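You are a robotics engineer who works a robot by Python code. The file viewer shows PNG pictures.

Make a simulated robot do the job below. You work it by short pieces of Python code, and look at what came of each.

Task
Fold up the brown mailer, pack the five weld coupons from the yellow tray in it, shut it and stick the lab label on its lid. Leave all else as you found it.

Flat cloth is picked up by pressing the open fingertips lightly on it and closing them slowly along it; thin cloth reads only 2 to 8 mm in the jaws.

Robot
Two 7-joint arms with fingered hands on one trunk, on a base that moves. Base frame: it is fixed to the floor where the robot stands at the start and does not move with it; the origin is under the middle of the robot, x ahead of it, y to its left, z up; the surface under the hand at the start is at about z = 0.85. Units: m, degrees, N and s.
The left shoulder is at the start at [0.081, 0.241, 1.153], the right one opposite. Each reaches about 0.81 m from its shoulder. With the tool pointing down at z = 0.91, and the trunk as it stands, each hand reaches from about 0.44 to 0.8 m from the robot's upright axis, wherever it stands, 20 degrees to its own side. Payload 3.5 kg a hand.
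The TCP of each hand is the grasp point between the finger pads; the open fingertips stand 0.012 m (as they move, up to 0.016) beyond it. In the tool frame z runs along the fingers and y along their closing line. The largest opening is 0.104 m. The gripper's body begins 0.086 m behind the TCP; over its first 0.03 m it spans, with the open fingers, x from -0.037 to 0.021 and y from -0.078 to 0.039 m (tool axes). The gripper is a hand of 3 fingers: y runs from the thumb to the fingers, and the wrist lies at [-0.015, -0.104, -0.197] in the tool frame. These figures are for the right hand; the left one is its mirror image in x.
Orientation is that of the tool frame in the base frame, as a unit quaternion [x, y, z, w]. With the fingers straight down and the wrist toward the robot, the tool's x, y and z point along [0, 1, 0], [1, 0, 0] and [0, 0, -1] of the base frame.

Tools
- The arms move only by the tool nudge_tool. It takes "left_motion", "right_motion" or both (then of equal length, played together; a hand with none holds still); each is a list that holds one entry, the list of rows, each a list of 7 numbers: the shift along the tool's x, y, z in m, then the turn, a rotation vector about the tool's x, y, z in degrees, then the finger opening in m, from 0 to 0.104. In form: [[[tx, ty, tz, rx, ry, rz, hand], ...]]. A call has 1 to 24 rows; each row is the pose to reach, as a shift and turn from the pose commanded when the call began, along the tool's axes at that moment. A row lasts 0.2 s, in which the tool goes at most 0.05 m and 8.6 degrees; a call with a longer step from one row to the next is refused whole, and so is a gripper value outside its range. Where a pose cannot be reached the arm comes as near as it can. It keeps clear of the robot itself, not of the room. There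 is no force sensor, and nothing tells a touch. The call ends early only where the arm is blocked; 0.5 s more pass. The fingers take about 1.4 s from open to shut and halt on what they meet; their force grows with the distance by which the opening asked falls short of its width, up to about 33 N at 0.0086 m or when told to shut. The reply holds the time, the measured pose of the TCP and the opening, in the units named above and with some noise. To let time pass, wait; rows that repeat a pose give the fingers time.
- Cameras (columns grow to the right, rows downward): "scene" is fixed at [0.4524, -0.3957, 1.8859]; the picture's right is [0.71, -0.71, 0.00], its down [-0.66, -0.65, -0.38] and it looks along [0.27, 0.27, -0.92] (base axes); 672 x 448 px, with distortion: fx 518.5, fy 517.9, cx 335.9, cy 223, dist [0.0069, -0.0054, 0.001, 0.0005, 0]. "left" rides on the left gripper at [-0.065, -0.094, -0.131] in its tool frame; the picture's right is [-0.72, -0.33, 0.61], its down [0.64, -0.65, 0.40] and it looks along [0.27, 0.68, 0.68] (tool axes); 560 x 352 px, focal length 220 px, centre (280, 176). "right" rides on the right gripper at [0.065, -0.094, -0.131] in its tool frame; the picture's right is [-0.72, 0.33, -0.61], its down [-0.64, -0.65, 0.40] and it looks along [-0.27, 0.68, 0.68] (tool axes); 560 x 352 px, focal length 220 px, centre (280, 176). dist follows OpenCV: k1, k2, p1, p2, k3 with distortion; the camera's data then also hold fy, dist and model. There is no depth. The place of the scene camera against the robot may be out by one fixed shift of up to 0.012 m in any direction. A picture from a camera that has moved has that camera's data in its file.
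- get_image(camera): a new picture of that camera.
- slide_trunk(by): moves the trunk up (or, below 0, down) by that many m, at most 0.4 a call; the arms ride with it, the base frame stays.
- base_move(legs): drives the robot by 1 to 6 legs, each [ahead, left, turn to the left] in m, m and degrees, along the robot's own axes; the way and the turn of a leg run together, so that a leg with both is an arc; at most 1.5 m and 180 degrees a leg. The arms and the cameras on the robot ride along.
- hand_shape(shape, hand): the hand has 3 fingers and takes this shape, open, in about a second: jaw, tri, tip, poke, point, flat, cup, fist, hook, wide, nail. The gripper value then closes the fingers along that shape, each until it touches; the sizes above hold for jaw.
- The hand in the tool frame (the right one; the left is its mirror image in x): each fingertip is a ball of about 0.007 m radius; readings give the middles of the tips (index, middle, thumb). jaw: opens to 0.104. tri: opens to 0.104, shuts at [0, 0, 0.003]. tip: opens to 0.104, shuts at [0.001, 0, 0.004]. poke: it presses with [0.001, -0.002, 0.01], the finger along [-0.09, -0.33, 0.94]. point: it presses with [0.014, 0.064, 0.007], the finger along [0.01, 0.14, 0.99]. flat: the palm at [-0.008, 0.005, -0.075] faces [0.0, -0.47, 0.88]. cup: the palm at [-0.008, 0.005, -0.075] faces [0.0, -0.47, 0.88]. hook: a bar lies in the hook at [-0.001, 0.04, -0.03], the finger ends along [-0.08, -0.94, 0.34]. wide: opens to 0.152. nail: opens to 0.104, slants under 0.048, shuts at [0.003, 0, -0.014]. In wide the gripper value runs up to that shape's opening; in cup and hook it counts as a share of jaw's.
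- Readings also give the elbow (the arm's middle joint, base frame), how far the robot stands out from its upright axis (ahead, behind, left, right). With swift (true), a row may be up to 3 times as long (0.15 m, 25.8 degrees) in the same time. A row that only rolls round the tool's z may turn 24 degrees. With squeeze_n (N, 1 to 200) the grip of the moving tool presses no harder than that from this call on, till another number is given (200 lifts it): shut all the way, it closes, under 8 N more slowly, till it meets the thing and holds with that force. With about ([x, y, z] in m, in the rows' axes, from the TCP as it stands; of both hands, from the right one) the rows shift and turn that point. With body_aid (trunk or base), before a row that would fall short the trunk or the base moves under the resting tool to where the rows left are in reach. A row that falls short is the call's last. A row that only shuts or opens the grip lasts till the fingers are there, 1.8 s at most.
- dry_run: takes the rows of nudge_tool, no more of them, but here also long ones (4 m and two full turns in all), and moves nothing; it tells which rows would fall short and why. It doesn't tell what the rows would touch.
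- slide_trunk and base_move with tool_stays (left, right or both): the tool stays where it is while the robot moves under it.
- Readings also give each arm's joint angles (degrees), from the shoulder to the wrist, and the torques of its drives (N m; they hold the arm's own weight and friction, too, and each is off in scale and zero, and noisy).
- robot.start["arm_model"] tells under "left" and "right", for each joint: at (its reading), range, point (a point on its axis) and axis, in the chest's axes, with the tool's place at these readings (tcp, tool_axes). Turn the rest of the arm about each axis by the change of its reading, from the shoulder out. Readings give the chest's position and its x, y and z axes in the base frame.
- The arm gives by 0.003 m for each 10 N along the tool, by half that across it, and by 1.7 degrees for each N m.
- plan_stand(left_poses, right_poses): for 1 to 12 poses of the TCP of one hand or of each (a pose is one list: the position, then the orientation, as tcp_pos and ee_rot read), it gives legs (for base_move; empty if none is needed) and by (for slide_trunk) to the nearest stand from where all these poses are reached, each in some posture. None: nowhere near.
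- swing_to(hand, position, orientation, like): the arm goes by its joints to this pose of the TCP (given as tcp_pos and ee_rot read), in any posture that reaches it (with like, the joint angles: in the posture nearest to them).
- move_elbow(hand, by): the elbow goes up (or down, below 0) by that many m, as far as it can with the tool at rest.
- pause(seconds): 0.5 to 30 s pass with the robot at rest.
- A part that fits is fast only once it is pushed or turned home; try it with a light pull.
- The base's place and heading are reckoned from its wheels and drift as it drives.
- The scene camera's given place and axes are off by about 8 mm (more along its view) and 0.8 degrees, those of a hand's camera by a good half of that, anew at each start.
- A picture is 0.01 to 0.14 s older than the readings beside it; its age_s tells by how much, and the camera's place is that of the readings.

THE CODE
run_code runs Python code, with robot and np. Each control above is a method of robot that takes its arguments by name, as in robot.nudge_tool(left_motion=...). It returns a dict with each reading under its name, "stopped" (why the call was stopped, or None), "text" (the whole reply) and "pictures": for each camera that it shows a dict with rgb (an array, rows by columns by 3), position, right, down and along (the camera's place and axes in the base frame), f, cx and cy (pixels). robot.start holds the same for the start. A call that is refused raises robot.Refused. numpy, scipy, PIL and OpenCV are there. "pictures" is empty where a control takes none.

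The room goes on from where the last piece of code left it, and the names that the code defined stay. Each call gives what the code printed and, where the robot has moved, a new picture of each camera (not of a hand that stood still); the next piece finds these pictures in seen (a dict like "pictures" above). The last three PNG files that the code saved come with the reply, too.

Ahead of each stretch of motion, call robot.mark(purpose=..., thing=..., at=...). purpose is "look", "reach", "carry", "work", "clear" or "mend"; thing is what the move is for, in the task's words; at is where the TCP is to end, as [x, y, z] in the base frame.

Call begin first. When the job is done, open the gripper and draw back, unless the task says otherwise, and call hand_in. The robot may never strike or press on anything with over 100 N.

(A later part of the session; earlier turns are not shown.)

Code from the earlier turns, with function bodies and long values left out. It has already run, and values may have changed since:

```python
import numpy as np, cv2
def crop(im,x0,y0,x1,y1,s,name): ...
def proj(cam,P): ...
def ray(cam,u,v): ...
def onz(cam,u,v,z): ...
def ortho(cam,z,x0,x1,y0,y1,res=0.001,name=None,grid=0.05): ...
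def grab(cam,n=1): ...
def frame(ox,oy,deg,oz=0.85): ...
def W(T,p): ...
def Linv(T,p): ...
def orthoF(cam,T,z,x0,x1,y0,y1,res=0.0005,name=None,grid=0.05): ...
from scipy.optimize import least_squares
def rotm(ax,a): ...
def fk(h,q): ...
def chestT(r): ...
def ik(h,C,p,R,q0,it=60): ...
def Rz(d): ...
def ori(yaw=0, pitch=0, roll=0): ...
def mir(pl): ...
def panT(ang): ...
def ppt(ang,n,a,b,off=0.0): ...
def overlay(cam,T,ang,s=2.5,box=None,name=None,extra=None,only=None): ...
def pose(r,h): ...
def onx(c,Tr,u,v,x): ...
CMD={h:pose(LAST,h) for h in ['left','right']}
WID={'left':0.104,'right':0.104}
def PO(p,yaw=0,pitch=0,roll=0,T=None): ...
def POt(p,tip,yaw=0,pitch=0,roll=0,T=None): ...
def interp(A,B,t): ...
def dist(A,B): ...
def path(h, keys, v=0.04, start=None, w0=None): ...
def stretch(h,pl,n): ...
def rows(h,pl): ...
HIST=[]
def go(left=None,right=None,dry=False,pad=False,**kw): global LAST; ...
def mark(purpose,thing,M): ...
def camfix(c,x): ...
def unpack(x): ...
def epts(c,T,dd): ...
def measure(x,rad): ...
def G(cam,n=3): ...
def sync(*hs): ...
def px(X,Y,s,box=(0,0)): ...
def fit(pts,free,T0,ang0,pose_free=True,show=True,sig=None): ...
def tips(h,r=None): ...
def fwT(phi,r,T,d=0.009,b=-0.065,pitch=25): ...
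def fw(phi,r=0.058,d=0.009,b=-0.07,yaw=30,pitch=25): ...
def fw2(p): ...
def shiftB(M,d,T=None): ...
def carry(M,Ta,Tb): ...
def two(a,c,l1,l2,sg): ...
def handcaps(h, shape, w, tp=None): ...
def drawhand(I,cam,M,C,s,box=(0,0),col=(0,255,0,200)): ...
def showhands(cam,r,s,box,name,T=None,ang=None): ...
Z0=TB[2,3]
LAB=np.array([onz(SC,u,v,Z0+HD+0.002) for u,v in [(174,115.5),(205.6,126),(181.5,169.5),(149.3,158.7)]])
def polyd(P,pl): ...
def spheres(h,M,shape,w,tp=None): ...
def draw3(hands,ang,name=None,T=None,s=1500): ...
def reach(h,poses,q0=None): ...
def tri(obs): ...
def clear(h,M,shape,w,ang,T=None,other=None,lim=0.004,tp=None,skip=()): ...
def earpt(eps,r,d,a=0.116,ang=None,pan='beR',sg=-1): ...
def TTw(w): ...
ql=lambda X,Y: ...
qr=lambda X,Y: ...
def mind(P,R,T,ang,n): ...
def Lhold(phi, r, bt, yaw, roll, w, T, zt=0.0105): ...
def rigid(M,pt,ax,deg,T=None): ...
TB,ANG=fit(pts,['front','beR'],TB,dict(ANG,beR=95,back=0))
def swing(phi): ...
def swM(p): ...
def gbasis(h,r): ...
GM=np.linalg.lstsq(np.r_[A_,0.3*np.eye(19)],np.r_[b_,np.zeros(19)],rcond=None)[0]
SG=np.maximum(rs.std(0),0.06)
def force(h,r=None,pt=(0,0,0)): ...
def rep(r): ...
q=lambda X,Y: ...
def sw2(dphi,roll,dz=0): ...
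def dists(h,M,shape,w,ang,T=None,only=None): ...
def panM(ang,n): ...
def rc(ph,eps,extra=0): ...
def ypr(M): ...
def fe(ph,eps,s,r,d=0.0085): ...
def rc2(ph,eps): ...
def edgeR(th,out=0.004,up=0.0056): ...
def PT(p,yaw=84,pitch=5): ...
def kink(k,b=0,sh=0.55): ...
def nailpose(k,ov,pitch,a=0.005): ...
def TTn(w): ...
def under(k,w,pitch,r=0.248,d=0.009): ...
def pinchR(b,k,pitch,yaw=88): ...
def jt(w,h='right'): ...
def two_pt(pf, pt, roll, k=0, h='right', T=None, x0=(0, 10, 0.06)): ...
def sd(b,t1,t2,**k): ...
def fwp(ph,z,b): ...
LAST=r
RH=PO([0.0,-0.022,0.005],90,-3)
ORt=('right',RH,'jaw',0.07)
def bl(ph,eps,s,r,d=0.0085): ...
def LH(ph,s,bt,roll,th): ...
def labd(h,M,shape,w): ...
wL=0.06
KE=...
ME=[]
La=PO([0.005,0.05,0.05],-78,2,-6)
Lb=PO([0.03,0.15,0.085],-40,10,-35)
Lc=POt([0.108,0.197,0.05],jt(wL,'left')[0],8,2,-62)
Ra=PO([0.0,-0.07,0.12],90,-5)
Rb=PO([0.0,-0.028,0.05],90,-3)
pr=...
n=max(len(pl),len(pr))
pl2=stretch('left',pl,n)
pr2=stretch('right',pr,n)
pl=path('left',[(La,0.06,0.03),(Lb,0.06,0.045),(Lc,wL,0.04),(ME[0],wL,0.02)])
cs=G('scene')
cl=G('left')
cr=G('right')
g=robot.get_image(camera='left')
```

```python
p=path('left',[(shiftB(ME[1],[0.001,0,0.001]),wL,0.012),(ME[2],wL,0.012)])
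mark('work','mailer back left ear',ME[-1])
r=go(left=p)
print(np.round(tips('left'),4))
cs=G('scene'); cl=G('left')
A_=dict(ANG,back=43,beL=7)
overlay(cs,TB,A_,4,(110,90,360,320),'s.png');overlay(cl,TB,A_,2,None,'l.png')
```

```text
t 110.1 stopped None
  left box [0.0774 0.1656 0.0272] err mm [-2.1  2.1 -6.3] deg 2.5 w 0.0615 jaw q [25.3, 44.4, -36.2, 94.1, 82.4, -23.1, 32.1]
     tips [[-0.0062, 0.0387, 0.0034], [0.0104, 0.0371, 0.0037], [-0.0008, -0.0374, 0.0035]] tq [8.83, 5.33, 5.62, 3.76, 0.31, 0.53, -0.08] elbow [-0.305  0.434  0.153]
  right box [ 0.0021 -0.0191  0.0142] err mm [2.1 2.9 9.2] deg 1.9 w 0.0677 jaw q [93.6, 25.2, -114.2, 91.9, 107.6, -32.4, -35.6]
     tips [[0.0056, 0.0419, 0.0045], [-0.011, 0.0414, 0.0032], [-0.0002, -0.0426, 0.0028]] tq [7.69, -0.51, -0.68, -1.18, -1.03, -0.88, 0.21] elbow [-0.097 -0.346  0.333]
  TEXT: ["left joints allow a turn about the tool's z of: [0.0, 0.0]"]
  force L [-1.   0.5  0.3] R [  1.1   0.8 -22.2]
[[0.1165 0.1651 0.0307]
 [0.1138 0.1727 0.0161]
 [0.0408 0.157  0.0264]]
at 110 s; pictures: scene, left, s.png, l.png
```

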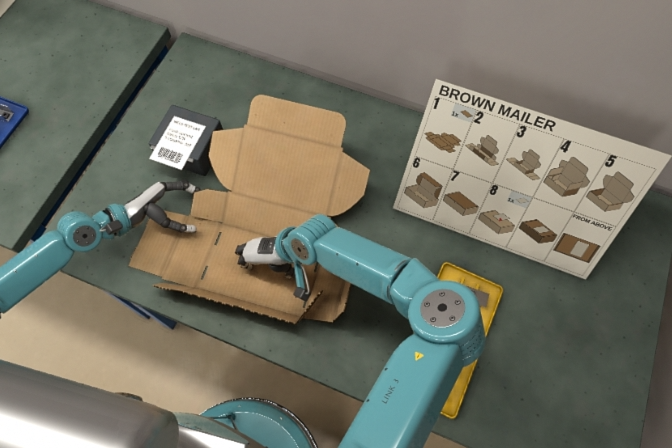

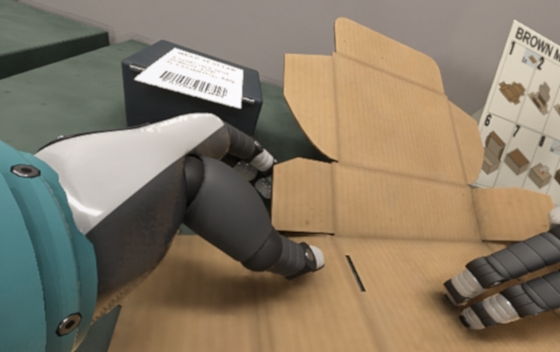

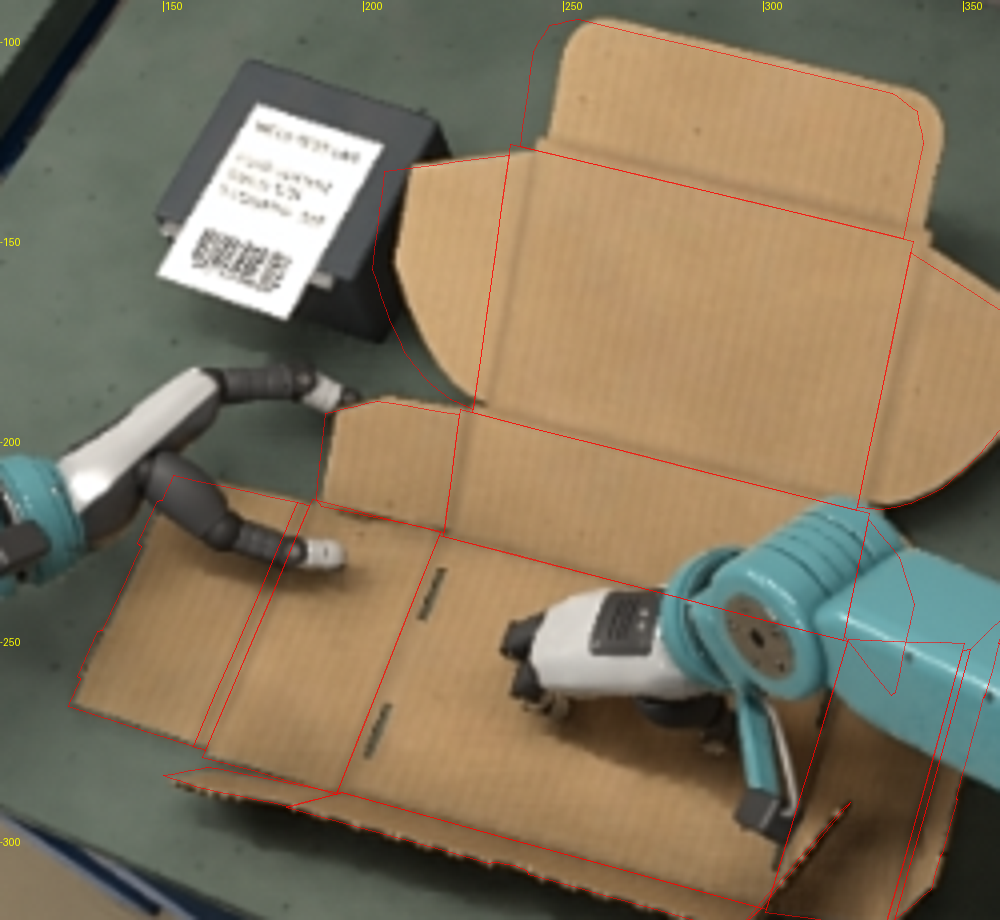

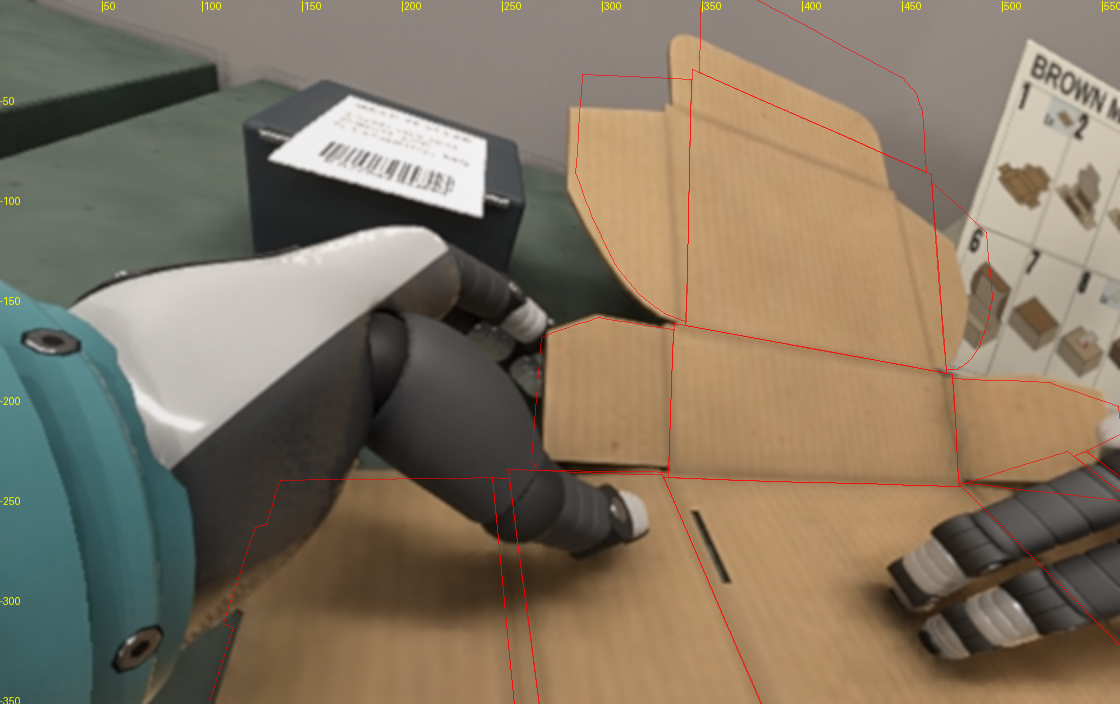

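```python
S0=interp(La,pl[0][0],2.0); C0=PO([0.001,0.016,0.005],-90,-3)
print(np.round(Linv(TB,S0[:3,3]),4),dist(S0,C0))
X=C0@np.linalg.inv(S0); Ctrue=X@CMD['left']
print('old',dist(CMD['left'],pose(LAST,'left')),'new',dist(Ctrue,pose(LAST,'left')),np.round((pose(LAST,'left')[:3,3]-Ctrue[:3,3])@TB[:3,:3]*1000,1))
```

```text
[0.0031 0.0143 0.0148] (np.float64(0.010141689886901112), np.float64(2.0471141905839123))
old (np.float64(0.00694275741814441), np.float64(2.5120778019008383)) new (np.float64(0.0014821356319846275), np.float64(0.6887133268579784)) [-0.7  1.3  0. ]
at 110 s; pictures: none, as the robot has not moved
```

```python
CMD['left']=Ctrue
p=path('left',[(M,wL,0.014) for M in ME[3:]]); print(len(p))
mark('work','mailer back left ear',ME[-1])
r=go(left=p)
print(np.round(tips('left'),4))
cs=G('scene'); cl=G('left'); cr=G('right')
A_=dict(ANG,back=38,beL=126,lid=-3)
overlay(cs,TB,A_,4,(110,90,360,320),'s.png');overlay(cl,TB,A_,2,None,'l.png');overlay(cr,TB,A_,2,None,'r.png')
```

```text
10
t 113.4 stopped None
  left box [0.0501 0.1013 0.0577] err mm [ 0.8  1.4 -1.6] deg 0.4 w 0.0621 jaw q [31.1, 42.4, -40.6, 99.3, 83.4, -30.0, 26.3]
     tips [[-0.0057, 0.0367, 0.004], [0.0104, 0.0371, 0.0037], [-0.0008, -0.0374, 0.0035]] tq [9.11, 3.11, 5.3, 3.66, 0.19, 0.55, -0.05] elbow [-0.281  0.426  0.156]
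  right box [ 0.0011 -0.0203  0.0151] err mm [ 1.1  1.7 10.1] deg 1.9 w 0.0698 jaw q [94.4, 25.0, -115.2, 92.1, 108.4, -31.6, -35.7]
     tips [[0.0056, 0.0419, 0.0045], [-0.0113, 0.041, 0.0043], [-0.0002, -0.0426, 0.0028]] tq [7.32, -0.54, -0.72, -1.1, -1.06, -0.76, 0.06] elbow [-0.098 -0.343  0.335]
  TEXT: ["left joints allow a turn about the tool's z of: [0.0, 0.0]"]
  force L [ 0.5 -1.3 -1. ] R [  1.9   1.6 -23.5]
[[0.0856 0.0911 0.0629]
 [0.0879 0.0998 0.0495]
 [0.0127 0.1018 0.0539]]
at 113 s; pictures: scene, left, s.png, l.png, r.png
```

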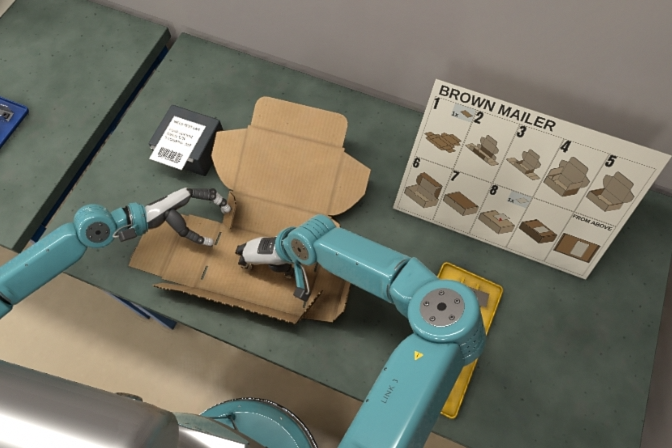

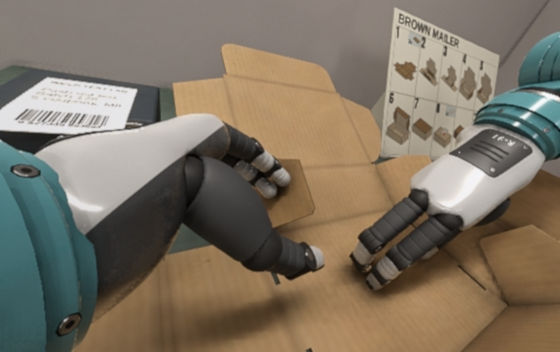

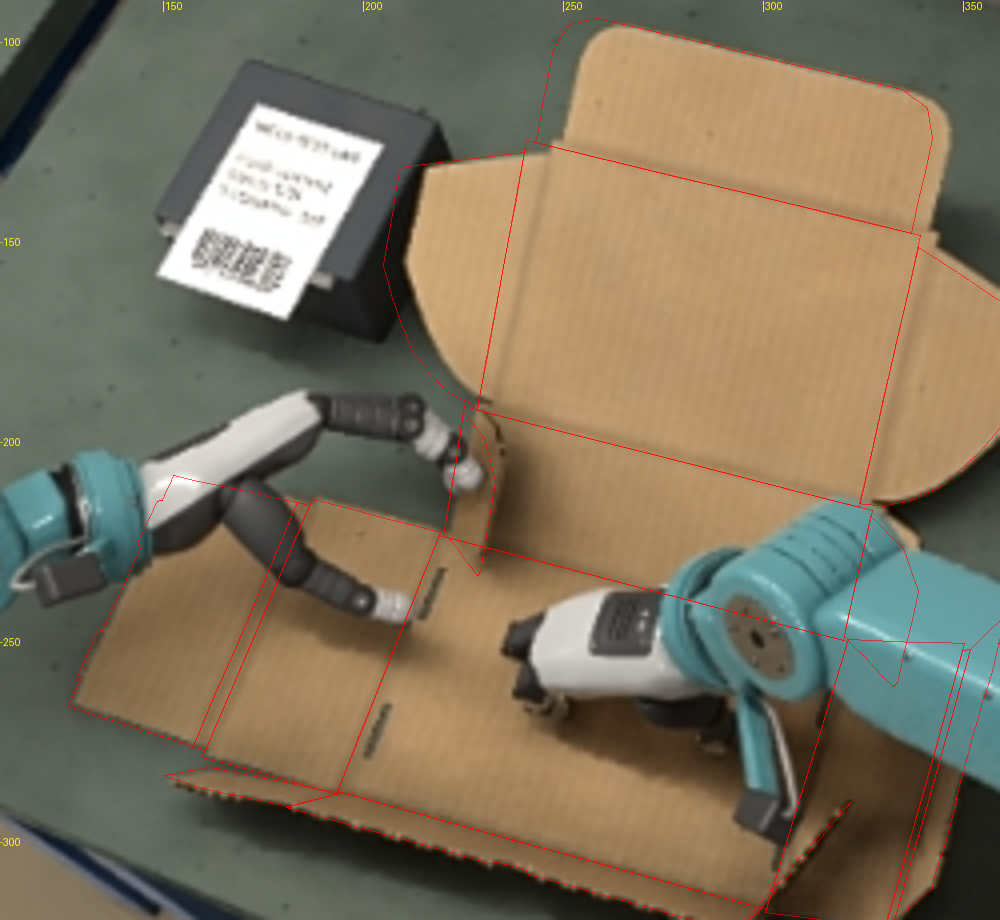

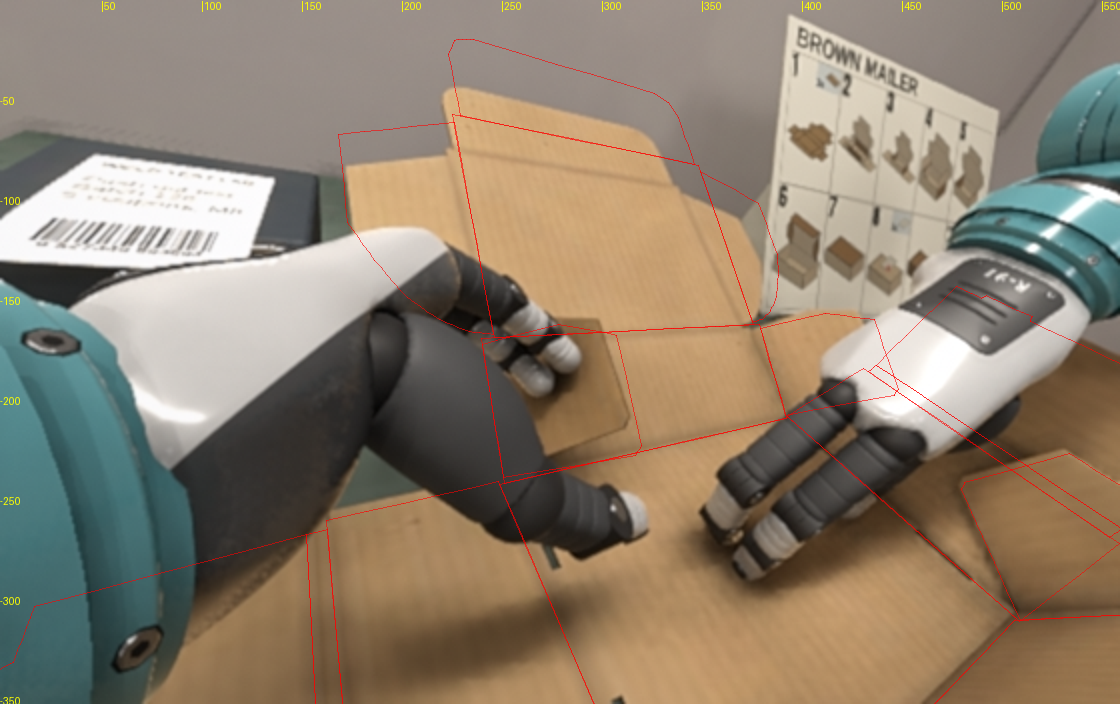

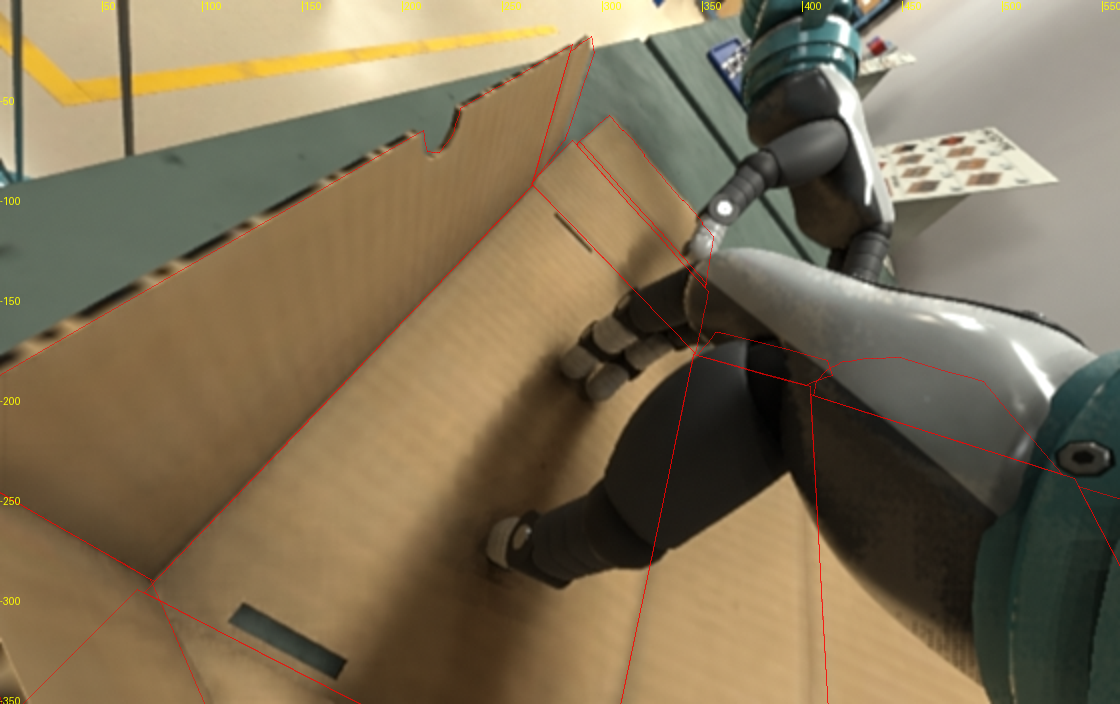

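```python
ANG.update(back=30,beL=55,lid=-2)
def LI(p,w,yw,pt,rl): return POt(p,jt(w,'left')[0],yw,pt,rl)
K=[(LI([0.098,0.135,0.06],0.07,-5,4,-59),0.07,0.025),(LI([0.121,0.158,0.044],0.088,-4,4,-60),0.088,0.02),(LI([0.133,0.14,0.0245],0.102,-4,1,-61),0.102,0.016),(LI([0.133,0.102,0.0245],0.104,-3,3,-61),0.104,0.014)]
th=np.array([0.007,0.106,0.0105])
M1,w1,_=LH(45,0.054,0.098,-58,th+[0,0,0.002]); M2,w2,_=LH(56,0.051,0.098,-56,th)
K+=[(M1,w1,0.008),(shiftB(M2,[0,0,-0.007]),w2,0.006)]
p=path('left',K); print(len(p))
for M,w in p[1:]: print(np.round(Linv(TB,W(M,jt(w,'left')[0])),3),np.round(Linv(TB,W(M,jt(w,'left')[2])),3),'lab',labd('left',M,'jaw',w),clear('left',M,'jaw',w,ANG,other=ORt,lim=0.003,skip=('LABEL',)))
```

```text
13
[0.098 0.135 0.06 ] [0.014 0.147 0.05 ] lab 33 index1|beL:-7 index2|beL:-6 middle1|beL:3
[0.109 0.146 0.052] [0.017 0.158 0.041] lab 27 
[0.121 0.158 0.044] [0.019 0.169 0.032] lab 20 
[0.127 0.149 0.034] [0.018 0.161 0.025] lab 21 
[0.133 0.14  0.024] [0.017 0.152 0.018] lab 23 middle1|table:2
[0.133 0.127 0.024] [0.016 0.139 0.017] lab 24 middle1|table:2
[0.133 0.115 0.024] [0.015 0.126 0.015] lab 28 index2|duL:1 index1|beL:1 index1|back:1 index1|duL:2 middle1|table:2
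[0.133 0.102 0.024] [0.015 0.112 0.014] lab 35 index2|back:-3 index2|beL:-3 index2|duL:-2 index1|back:-2 index1|beL:-2 index1|duL:-1 thumb3|beL:1 index1|lid:1 index2|lid:2 middle1|table:2
[0.126 0.1   0.029] [0.011 0.109 0.013] lab 42 index2|beL:-9 index1|back:-8 index2|back:-7 index1|beL:-7 index3|beL:-3 index2|duL:-0 index2|lid:-0 index1|duL:1 index1|lid:1 thumb1|base:3
[0.118 0.098 0.033] [0.007 0.106 0.013] lab 48 index3|beL:-10 index2|beL:-9 middle1|back:-3 middle1|beL:-3 index1|back:-3 middle2|beL:-2 middle2|back:-1 index1|beL:-0 index2|back:1 thumb1|base:2
[0.114 0.098 0.033] [0.007 0.106 0.008] lab 52 index3|beL:-10 index2|beL:-8 middle1|back:-4 middle1|beL:-4 thumb1|base:-3 middle2|beL:-3 middle2|back:-2 index1|back:-1 thumb1|table:-0 index1|beL:1 thumb1|outL:1 palm|beL:3
[0.11  0.098 0.032] [0.007 0.106 0.004] lab 56 index3|beL:-10 thumb1|base:-7 index2|beL:-7 middle1|back:-5 middle1|beL:-5 thumb1|table:-4 middle2|beL:-4 thumb1|outL:-3 middle2|back:-2 index1|back:0 thumb2|outL:2 index1|beL:2 palm|beL:2
at 113 s; pictures: none, as the robot has not moved
```

```python
mark('work','mailer back wall',K[-1][0])
r=go(left=p)
print(np.round(tips('left'),4))
cs=G('scene'); cl=G('left'); cr=G('right')
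A_=dict(ANG,back=60,beL=60,lid=-2)
overlay(cs,TB,A_,3,(110,90,440,420),'s.png');overlay(cl,TB,A_,2,None,'l.png');overlay(cr,TB,A_,2,None,'r.png')
```

```text
t 116.5 stopped None
  left box [0.0581 0.1114 0.0193] err mm [-0.5  5.1  2.3] deg 0.7 w 0.0907 jaw q [25.2, 40.0, -40.2, 94.9, 87.3, -18.7, 10.1]
     tips [[-0.0044, 0.045, 0.006], [0.0105, 0.0482, 0.0039], [-0.0058, -0.0488, 0.005]] tq [6.64, 1.01, 1.92, 3.63, -0.32, 0.08, -0.52] elbow [-0.299  0.417  0.14 ]
  right box [ 0.0012 -0.0207  0.0151] err mm [ 1.2  1.3 10.1] deg 1.8 w 0.0677 jaw q [94.4, 25.1, -115.3, 92.1, 108.2, -31.5, -35.6]
     tips [[0.007, 0.042, 0.0028], [-0.011, 0.0426, 0.0034], [-0.0002, -0.0426, 0.0028]] tq [6.95, -1.38, -0.26, -0.12, -0.83, -0.54, 0.22] elbow [-0.098 -0.343  0.335]
  TEXT: ["left joints allow a turn about the tool's z of: [0.0, 0.0]"]
  force L [ 8.  -9.9 -9.9] R [  0.6   3.7 -23.2]
[[0.1017 0.1026 0.0293]
 [0.1076 0.1125 0.0192]
 [0.0099 0.1056 0.0105]]
at 117 s; pictures: scene, left, s.png, l.png, r.png
```

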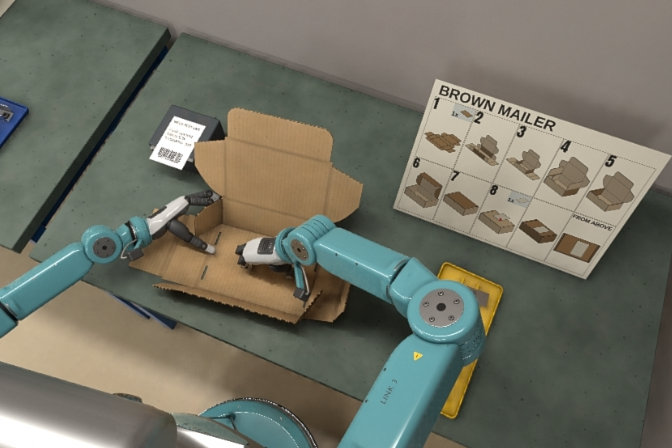

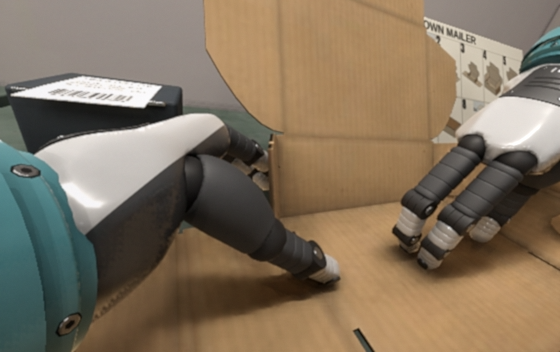

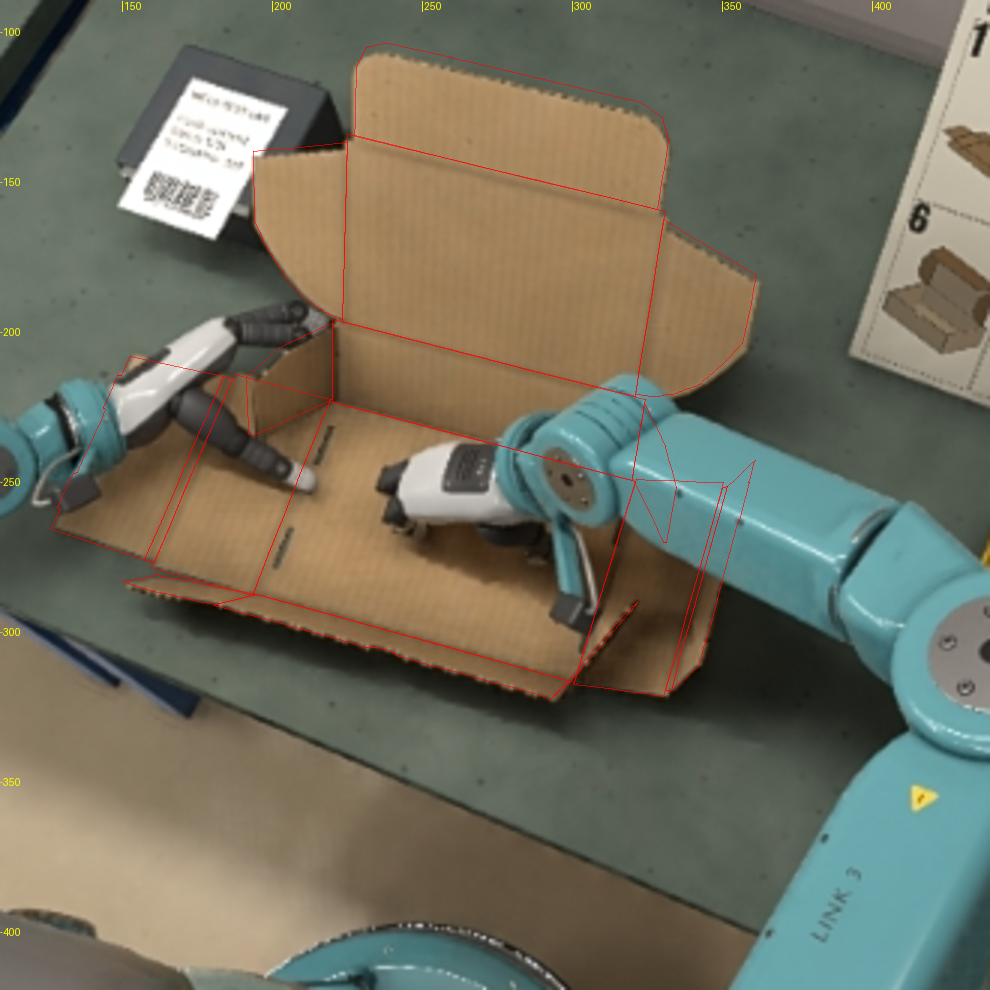

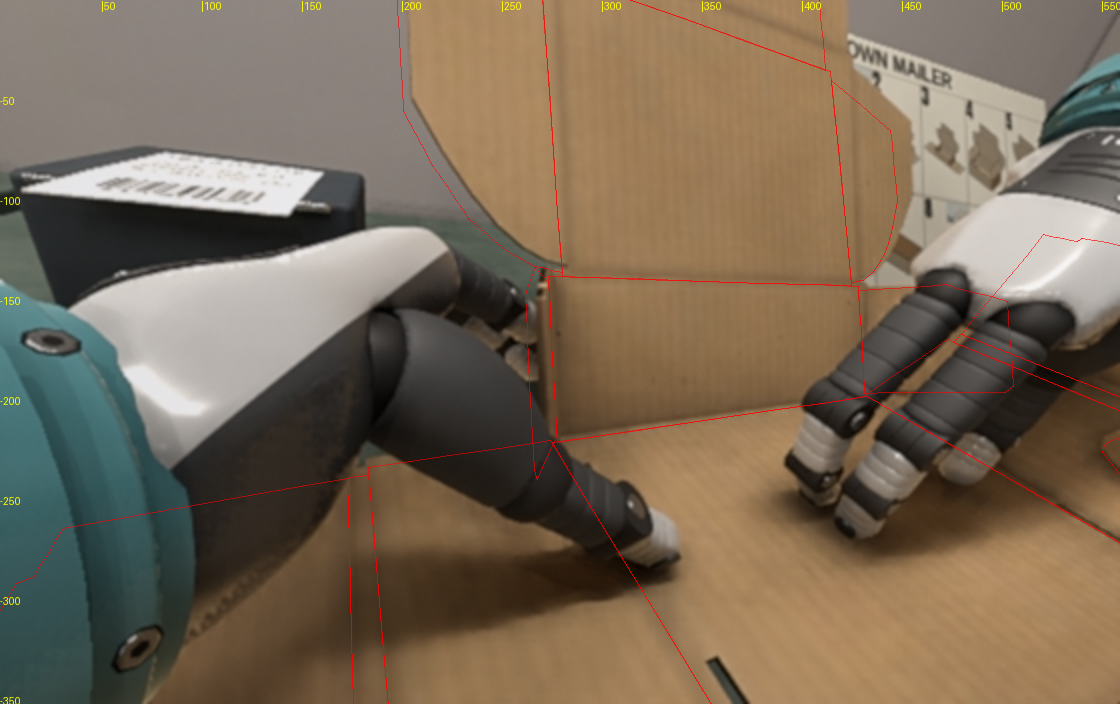

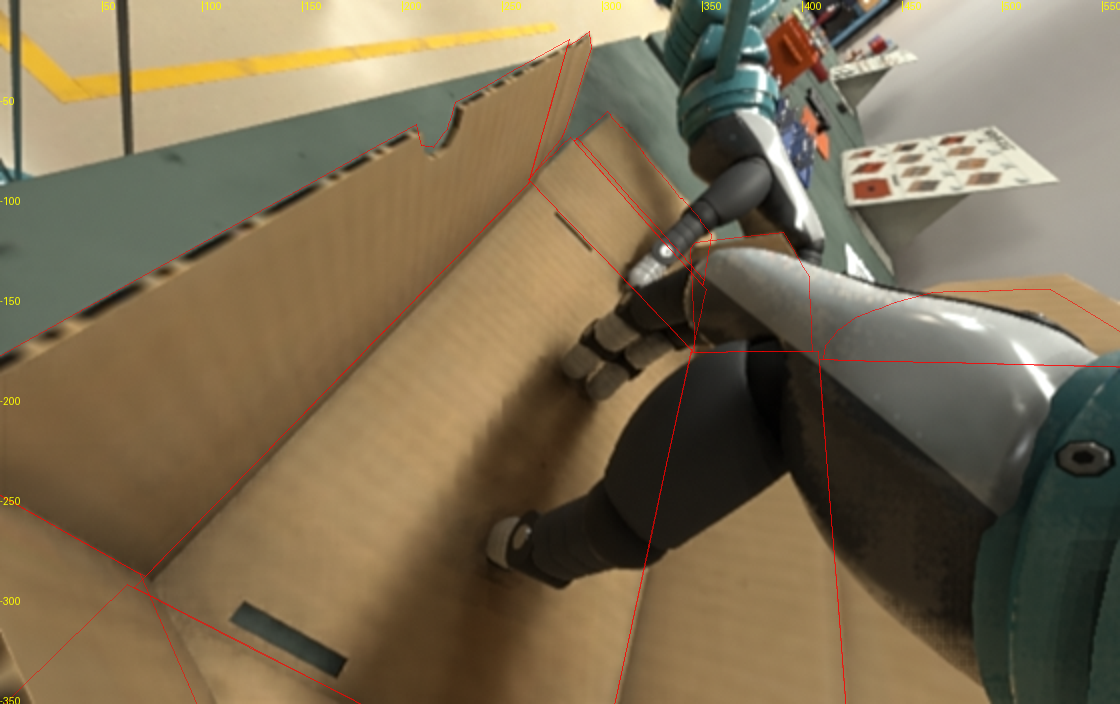

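```python
def resid(h,r=None):
    r=LAST if r is None else r; hi=h=='right'
    return np.array(r[h+'_joint torques'])-gbasis(h,r)@GM[:5]-GM[5+hi*7:12+hi*7]
def force2(h,pts_,r=None,reg=0.02):
    r=LAST if r is None else r; dt=resid(h,r)
    p,R,pts,axs=fk(h,r[h+'_joint angles']); Q=np.array(r['chest axes'])@TB[:3,:3]
    J=np.concatenate([np.cross(axs,p+R@np.array(pt)-pts)@Q for pt in pts_],1)
    A=np.r_[J/SG[:,None],reg*np.eye(J.shape[1])]; b=np.r_[dt/SG,np.zeros(J.shape[1])]
    F=np.linalg.lstsq(A,b,rcond=None)[0]; return np.round(F.reshape(-1,3),1),np.round(dt-J@F,2)
print(SG,np.round(resid('left'),2))
ft=LAST['left_fingertips']
print(force2('left',[ft[2]])); print(force2('left',[ft[0]])); print(force2('left',[ft[2],ft[0]],reg=0.1))
print('before',np.round(resid('left',HIST[-2]),2))
print(w2,WID)
showhands(cs,LAST,6,(110,160,260,290),'s.png',ang=A_)
crop(cl['rgb'],200,100,360,300,5,'c.png')
```

```text
[0.589933   0.49932062 0.33186526 0.40616876 0.17141768 0.07187164 0.06      ] [-1.09 -3.22 -2.98 -1.06 -0.46 -0.55 -0.46]
(array([[ 3.4, -8.4, -8.8]]), array([ 1.36, -0.59,  0.34, -0.01,  0.12, -0.06, -0.1 ]))
(array([[  9.7, -10.2,  -8.2]]), array([-0.18,  0.16, -0.2 ,  0.19, -0.12,  0.07, -0.42]))
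(array([[ 4. , -1.2, -5.9],
       [ 3.1, -8.3, -2.4]]), array([ 0.13, -0.08, -0.01, -0.21,  0.16, -0.  , -0.02]))
before [ 0.65 -1.12 -0.1  -0.63 -0.02 -0.15  0.02]
0.09151336409964927 {'left': np.float64(0.09151336409964927), 'right': 0.07}
at 117 s; pictures: s.png, c.png
```

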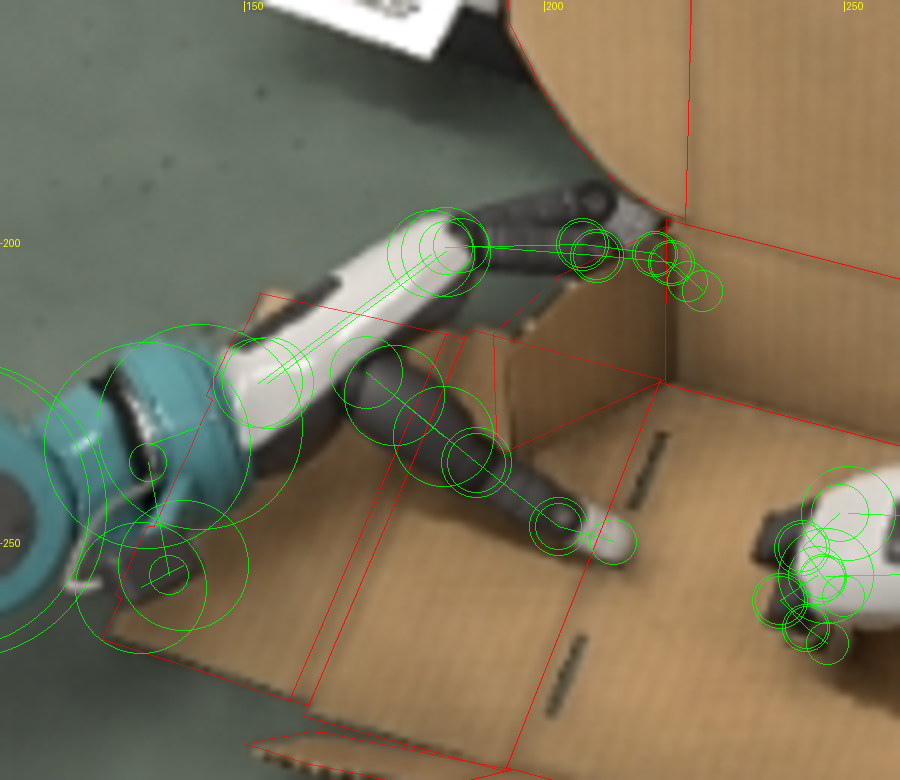

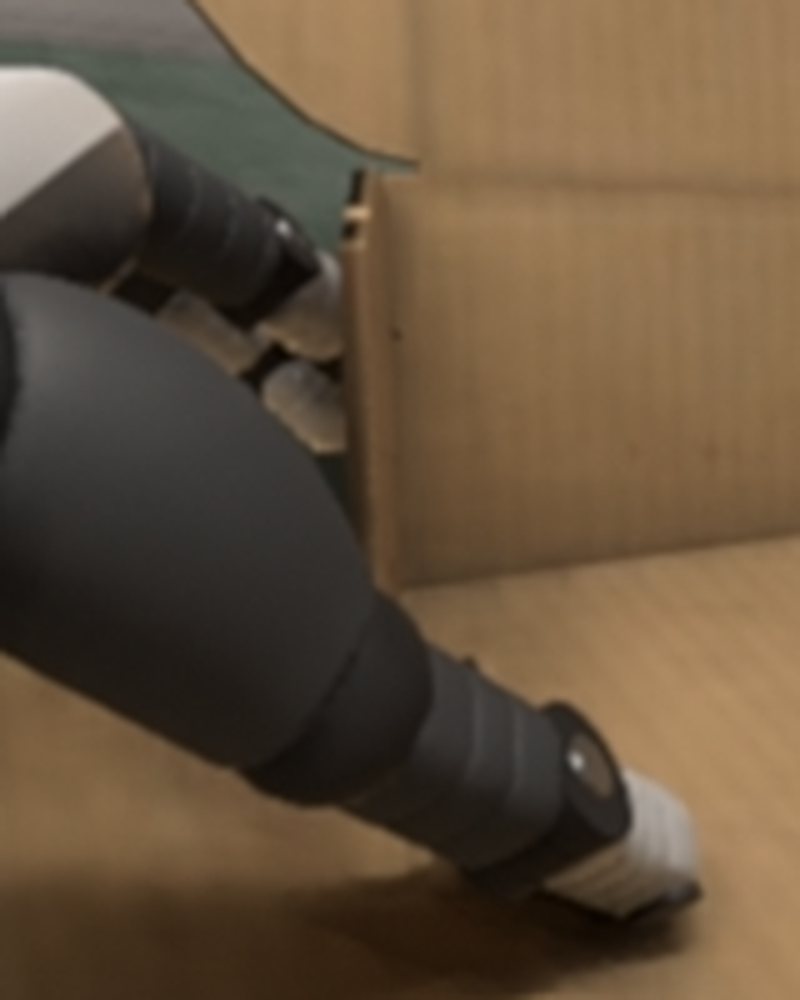

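```python
M=shiftB(CMD['left'],[-0.002,0.006,-0.001])
pi_=Linv(TB,W(M,jt(w2,'left')[0]))
M=rigid(M,pi_,[0,-1,0],2.4)
print(np.round(Linv(TB,W(M,jt(w2,'left'))),4))
mark('work','mailer back wall',M)
r=go(left=path('left',[(M,w2,0.004)]))
ft=LAST['left_fingertips']; print(np.round(tips('left'),4)); print(force2('left',[ft[2],ft[0]],reg=0.1))
cs=G('scene'); cl=G('left')
overlay(cs,TB,A_,3,(110,90,440,420),'s.png');overlay(cl,TB,A_,2,None,'l.png')
```

```text
[[ 0.1076  0.104   0.0308]
 [ 0.1117  0.1134  0.0172]
 [ 0.0063  0.112  -0.0018]]
t 117.4 stopped None
  left box [0.059  0.1147 0.0174] err mm [1.8 2.4 3.5] deg 0.7 w 0.091 jaw q [22.9, 38.8, -37.4, 93.8, 95.1, -18.5, -0.8]
     tips [[-0.0049, 0.0511, 0.0037], [0.0112, 0.0515, 0.0035], [-0.0099, -0.0491, 0.0038]] tq [3.19, 3.79, 1.0, 2.07, -0.89, -0.66, -0.84] elbow [-0.309  0.411  0.131]
  right box [ 0.0012 -0.0216  0.0155] err mm [ 1.2  0.4 10.5] deg 1.8 w 0.0678 jaw q [94.4, 25.0, -115.3, 92.1, 108.2, -31.5, -35.7]
     tips [[0.007, 0.042, 0.0028], [-0.011, 0.0426, 0.0034], [-0.0002, -0.0426, 0.0028]] tq [6.97, -1.03, 0.03, -0.67, -0.84, -0.48, 0.11] elbow [-0.098 -0.343  0.335]
  TEXT: ["left joints allow a turn about the tool's z of: [0.0, 0.0]"]
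  force L [  3.2  -4.3 -12.9] R [  1.5   3.3 -23.1]
[[0.1077 0.1075 0.0325]
 [0.1117 0.1165 0.0198]
 [0.0098 0.1075 0.0106]]
(array([[ 1.5,  0.1, -9.4],
       [-0.3, -3.7, -1.3]]), array([-0.27, -0.26,  0.16, -0.16,  0.11, -0.  , -0.02]))
at 117 s; pictures: scene, left, s.png, l.png
```

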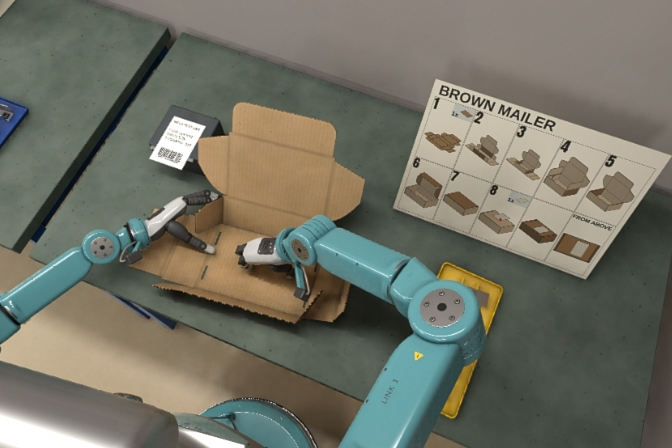

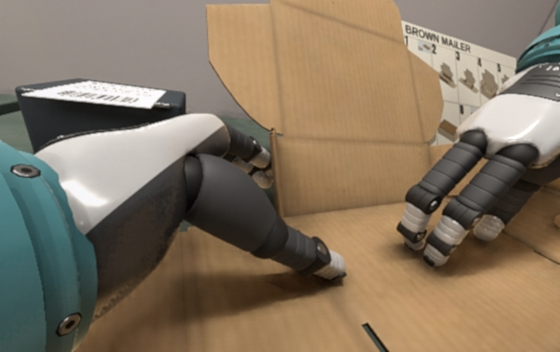

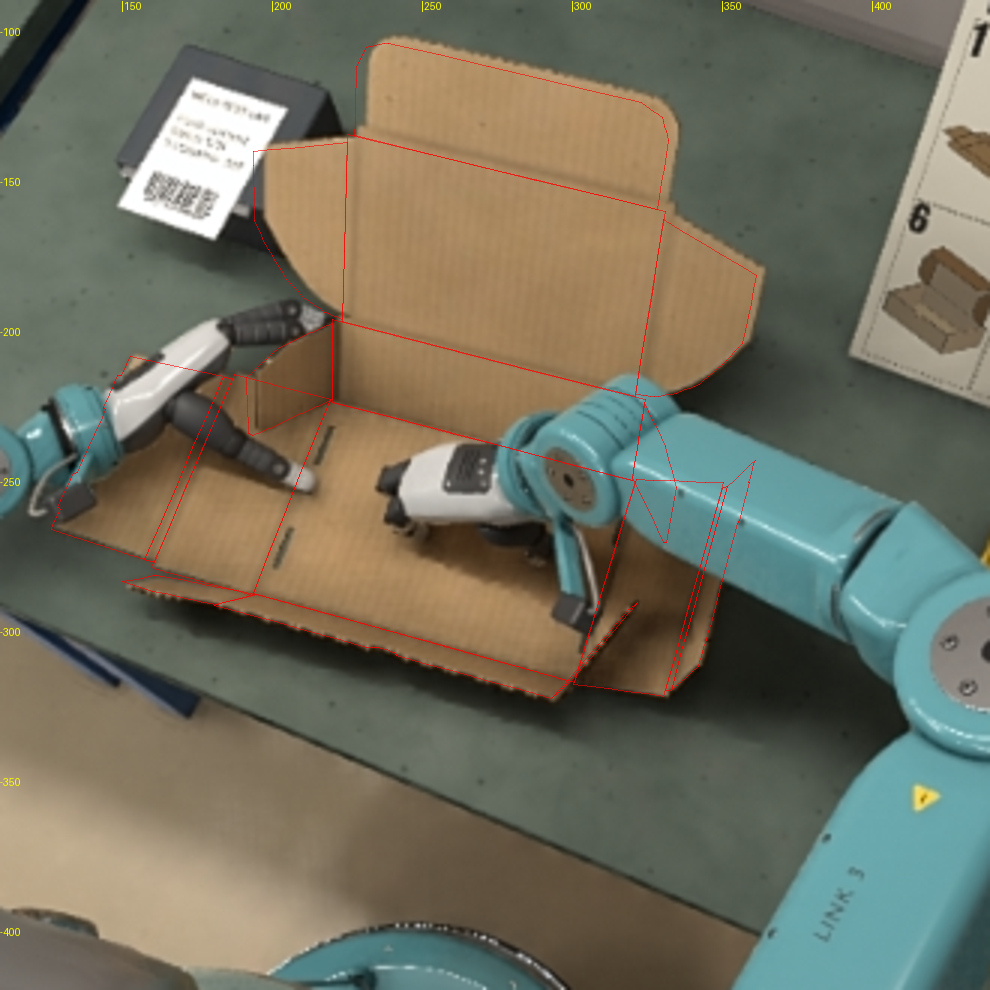

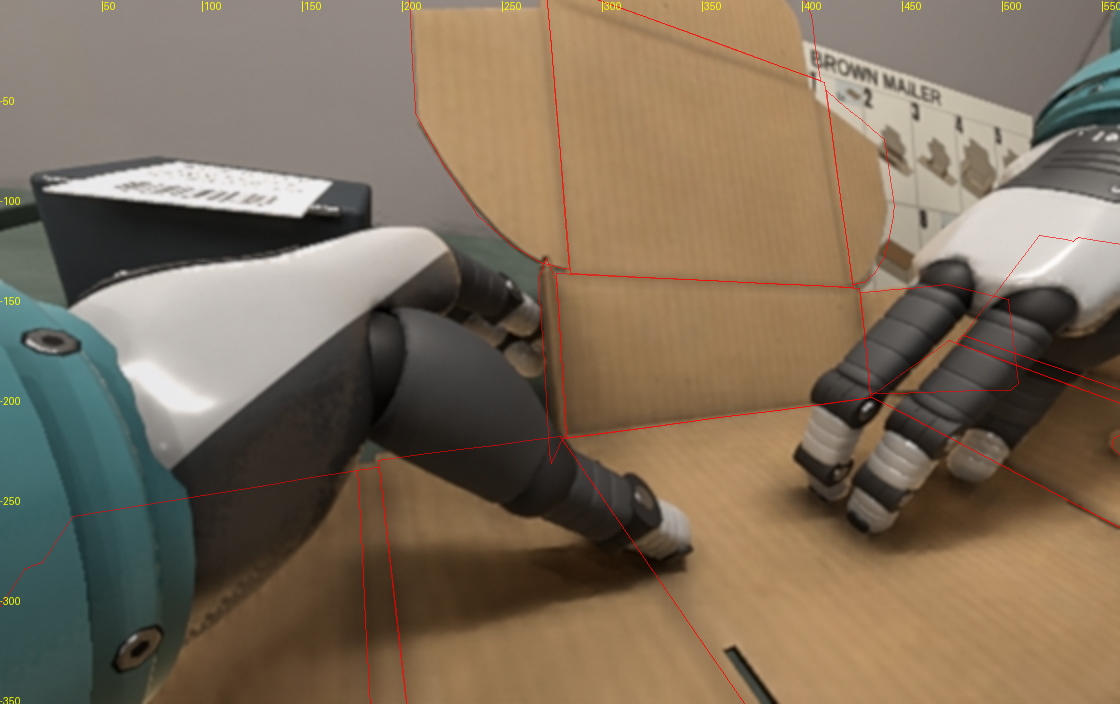

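```python
THL=np.array([0.0098,0.1072,0.0105])
def Lcmd(ph,s,bt,roll,n=0.009,dx=-0.0115,off=(0.001,0.001,0.0042),th=None):
    th=THL if th is None else th
    pf=ppt({'back':ph},'back',0.074+s,bt,-n)
    it=lambda w:np.array([-0.005,w/2+0.0065,0.004]); tt=lambda w:np.array([dx,-(w/2+0.0035),0.0038])
    so=least_squares(lambda x:(Linv(TB,W(POt(pf,it(x[2]),x[0],x[1],roll),tt(x[2])))-th)*1000,[0,15,0.08],x_scale=[1,1,0.001]); x=so.x
    Ma=POt(pf,it(x[2]),x[0],x[1],roll); return shiftB(Ma,-np.array(off)),x[2],np.round(x[:2],1),Ma
print(ypr(CMD['left']))
for ph,s_,bt,rl in [(55,0.045,0.1075,-56),(66,0.045,0.097,-55),(78,0.044,0.098,-53),(90,0.043,0.099,-52)]:
    M,w,yp,Ma=Lcmd(ph,s_,bt,rl)
    print(ph,round(w,4),yp,np.round(Linv(TB,M[:3,3]),4),'wrist',np.round(Linv(TB,W(Ma,[0.015,-0.104,-0.197])),3),'lab',labd('left',Ma,'jaw',w),clear('left',Ma,'jaw',w,dict(ANG,back=ph,beL=58,front=90 if ph>70 else 68,feL=0),lim=0.01,skip=('LABEL','table','base','outL')),reach('left',[M]))
print(np.round(Linv(TB,CMD['left'][:3,3]),4))
```

```text
[ -2.  16. -56.]
55 0.0897 [-1.9 16.1] [0.0576 0.1142 0.0126] wrist [-0.063  0.291  0.082] lab 55 index1|back:-1 index1|beL:-1 index2|back:-0 index2|beL:-0 thumb3|beL:3 thumb2|beL:7 index3|beL:7 [51]
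66 0.0853 [-8.7 20.4] [0.0555 0.1089 0.0156] wrist [-0.049  0.298  0.078] lab 53 index2|back:-4 index2|beL:-4 thumb3|beL:-1 thumb2|beL:0 index1|back:0 index1|beL:1 index3|beL:1 index3|back:8 index2|duL:8 index2|lid:9 index3|duL:9 [54]
78 0.0784 [-9.  24.6] [0.0515 0.1095 0.0178] wrist [-0.059  0.297  0.076] lab 59 index2|back:-2 index2|beL:-2 thumb2|beL:1 index1|back:1 index1|beL:2 thumb3|beL:3 index3|duL:4 index2|duL:5 index3|beL:5 index3|back:7 index2|lid:9 [53]
90 0.0708 [-9.4 28.4] [0.0473 0.11   0.0189] wrist [-0.066  0.297  0.07 ] lab 66 thumb2|beL:0 index1|back:1 index2|back:2 index2|beL:2 thumb3|beL:3 index3|duL:3 index1|beL:3 index2|duL:5 middle1|back:9 index3|beL:9 index3|back:9 middle1|beL:9 thumb1|beL:10 [51]
[0.0572 0.1124 0.0139]
at 117 s; pictures: none, as the robot has not moved
```

```python
M,w,yp,Ma=Lcmd(65,0.045,0.095,-55)
mark('work','mailer back wall',M)
r=go(left=path('left',[(M,w,0.008)]))
ft=LAST['left_fingertips']; print(np.round(tips('left'),4)); print(force2('left',[ft[2],ft[0]],reg=0.1))
cs=G('scene'); cl=G('left'); cr=G('right')
A_=dict(ANG,back=68,beL=62,lid=-2)
overlay(cs,TB,A_,3,(110,90,440,420),'s.png');overlay(cl,TB,A_,2,None,'l.png');overlay(cr,TB,A_,2,None,'r.png')
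```

```text
t 118.4 stopped None
  left box [0.0581 0.112  0.0184] err mm [2.1 4.1 3. ] deg 0.8 w 0.0717 jaw q [22.0, 33.5, -30.2, 88.0, 107.3, -30.0, -22.7]
     tips [[-0.0044, 0.0397, 0.0049], [0.0114, 0.0431, 0.0034], [-0.0085, -0.0332, 0.0043]] tq [5.67, 0.68, 0.45, 3.73, -0.35, -1.12, -0.6] elbow [-0.307  0.39   0.119]
  right box [ 0.0014 -0.0213  0.0157] err mm [ 1.4  0.7 10.7] deg 1.9 w 0.0699 jaw q [94.4, 25.1, -115.3, 92.1, 108.4, -31.6, -35.8]
     tips [[0.0062, 0.0422, 0.0047], [-0.0113, 0.0434, 0.0041], [-0.0002, -0.0426, 0.0028]] tq [6.1, -1.48, 0.1, -0.54, -0.85, -0.47, 0.17] elbow [-0.098 -0.343  0.335]
  TEXT: ["left joints allow a turn about the tool's z of: [80.0, 0.0]"]
  force L [-1.  -7.1 -8. ] R [  1.    4.2 -23.9]
[[0.0937 0.0998 0.0327]
 [0.1025 0.1088 0.0224]
 [0.0244 0.1088 0.0114]]
(array([[  2.4,   6.8,  -3.4],
       [ -0.3, -14.4,  -3.4]]), array([ 0.21, -0.91,  0.44, -0.97,  0.2 , -0.05, -0.03]))
at 118 s; pictures: scene, left, s.png, l.png, r.png
```

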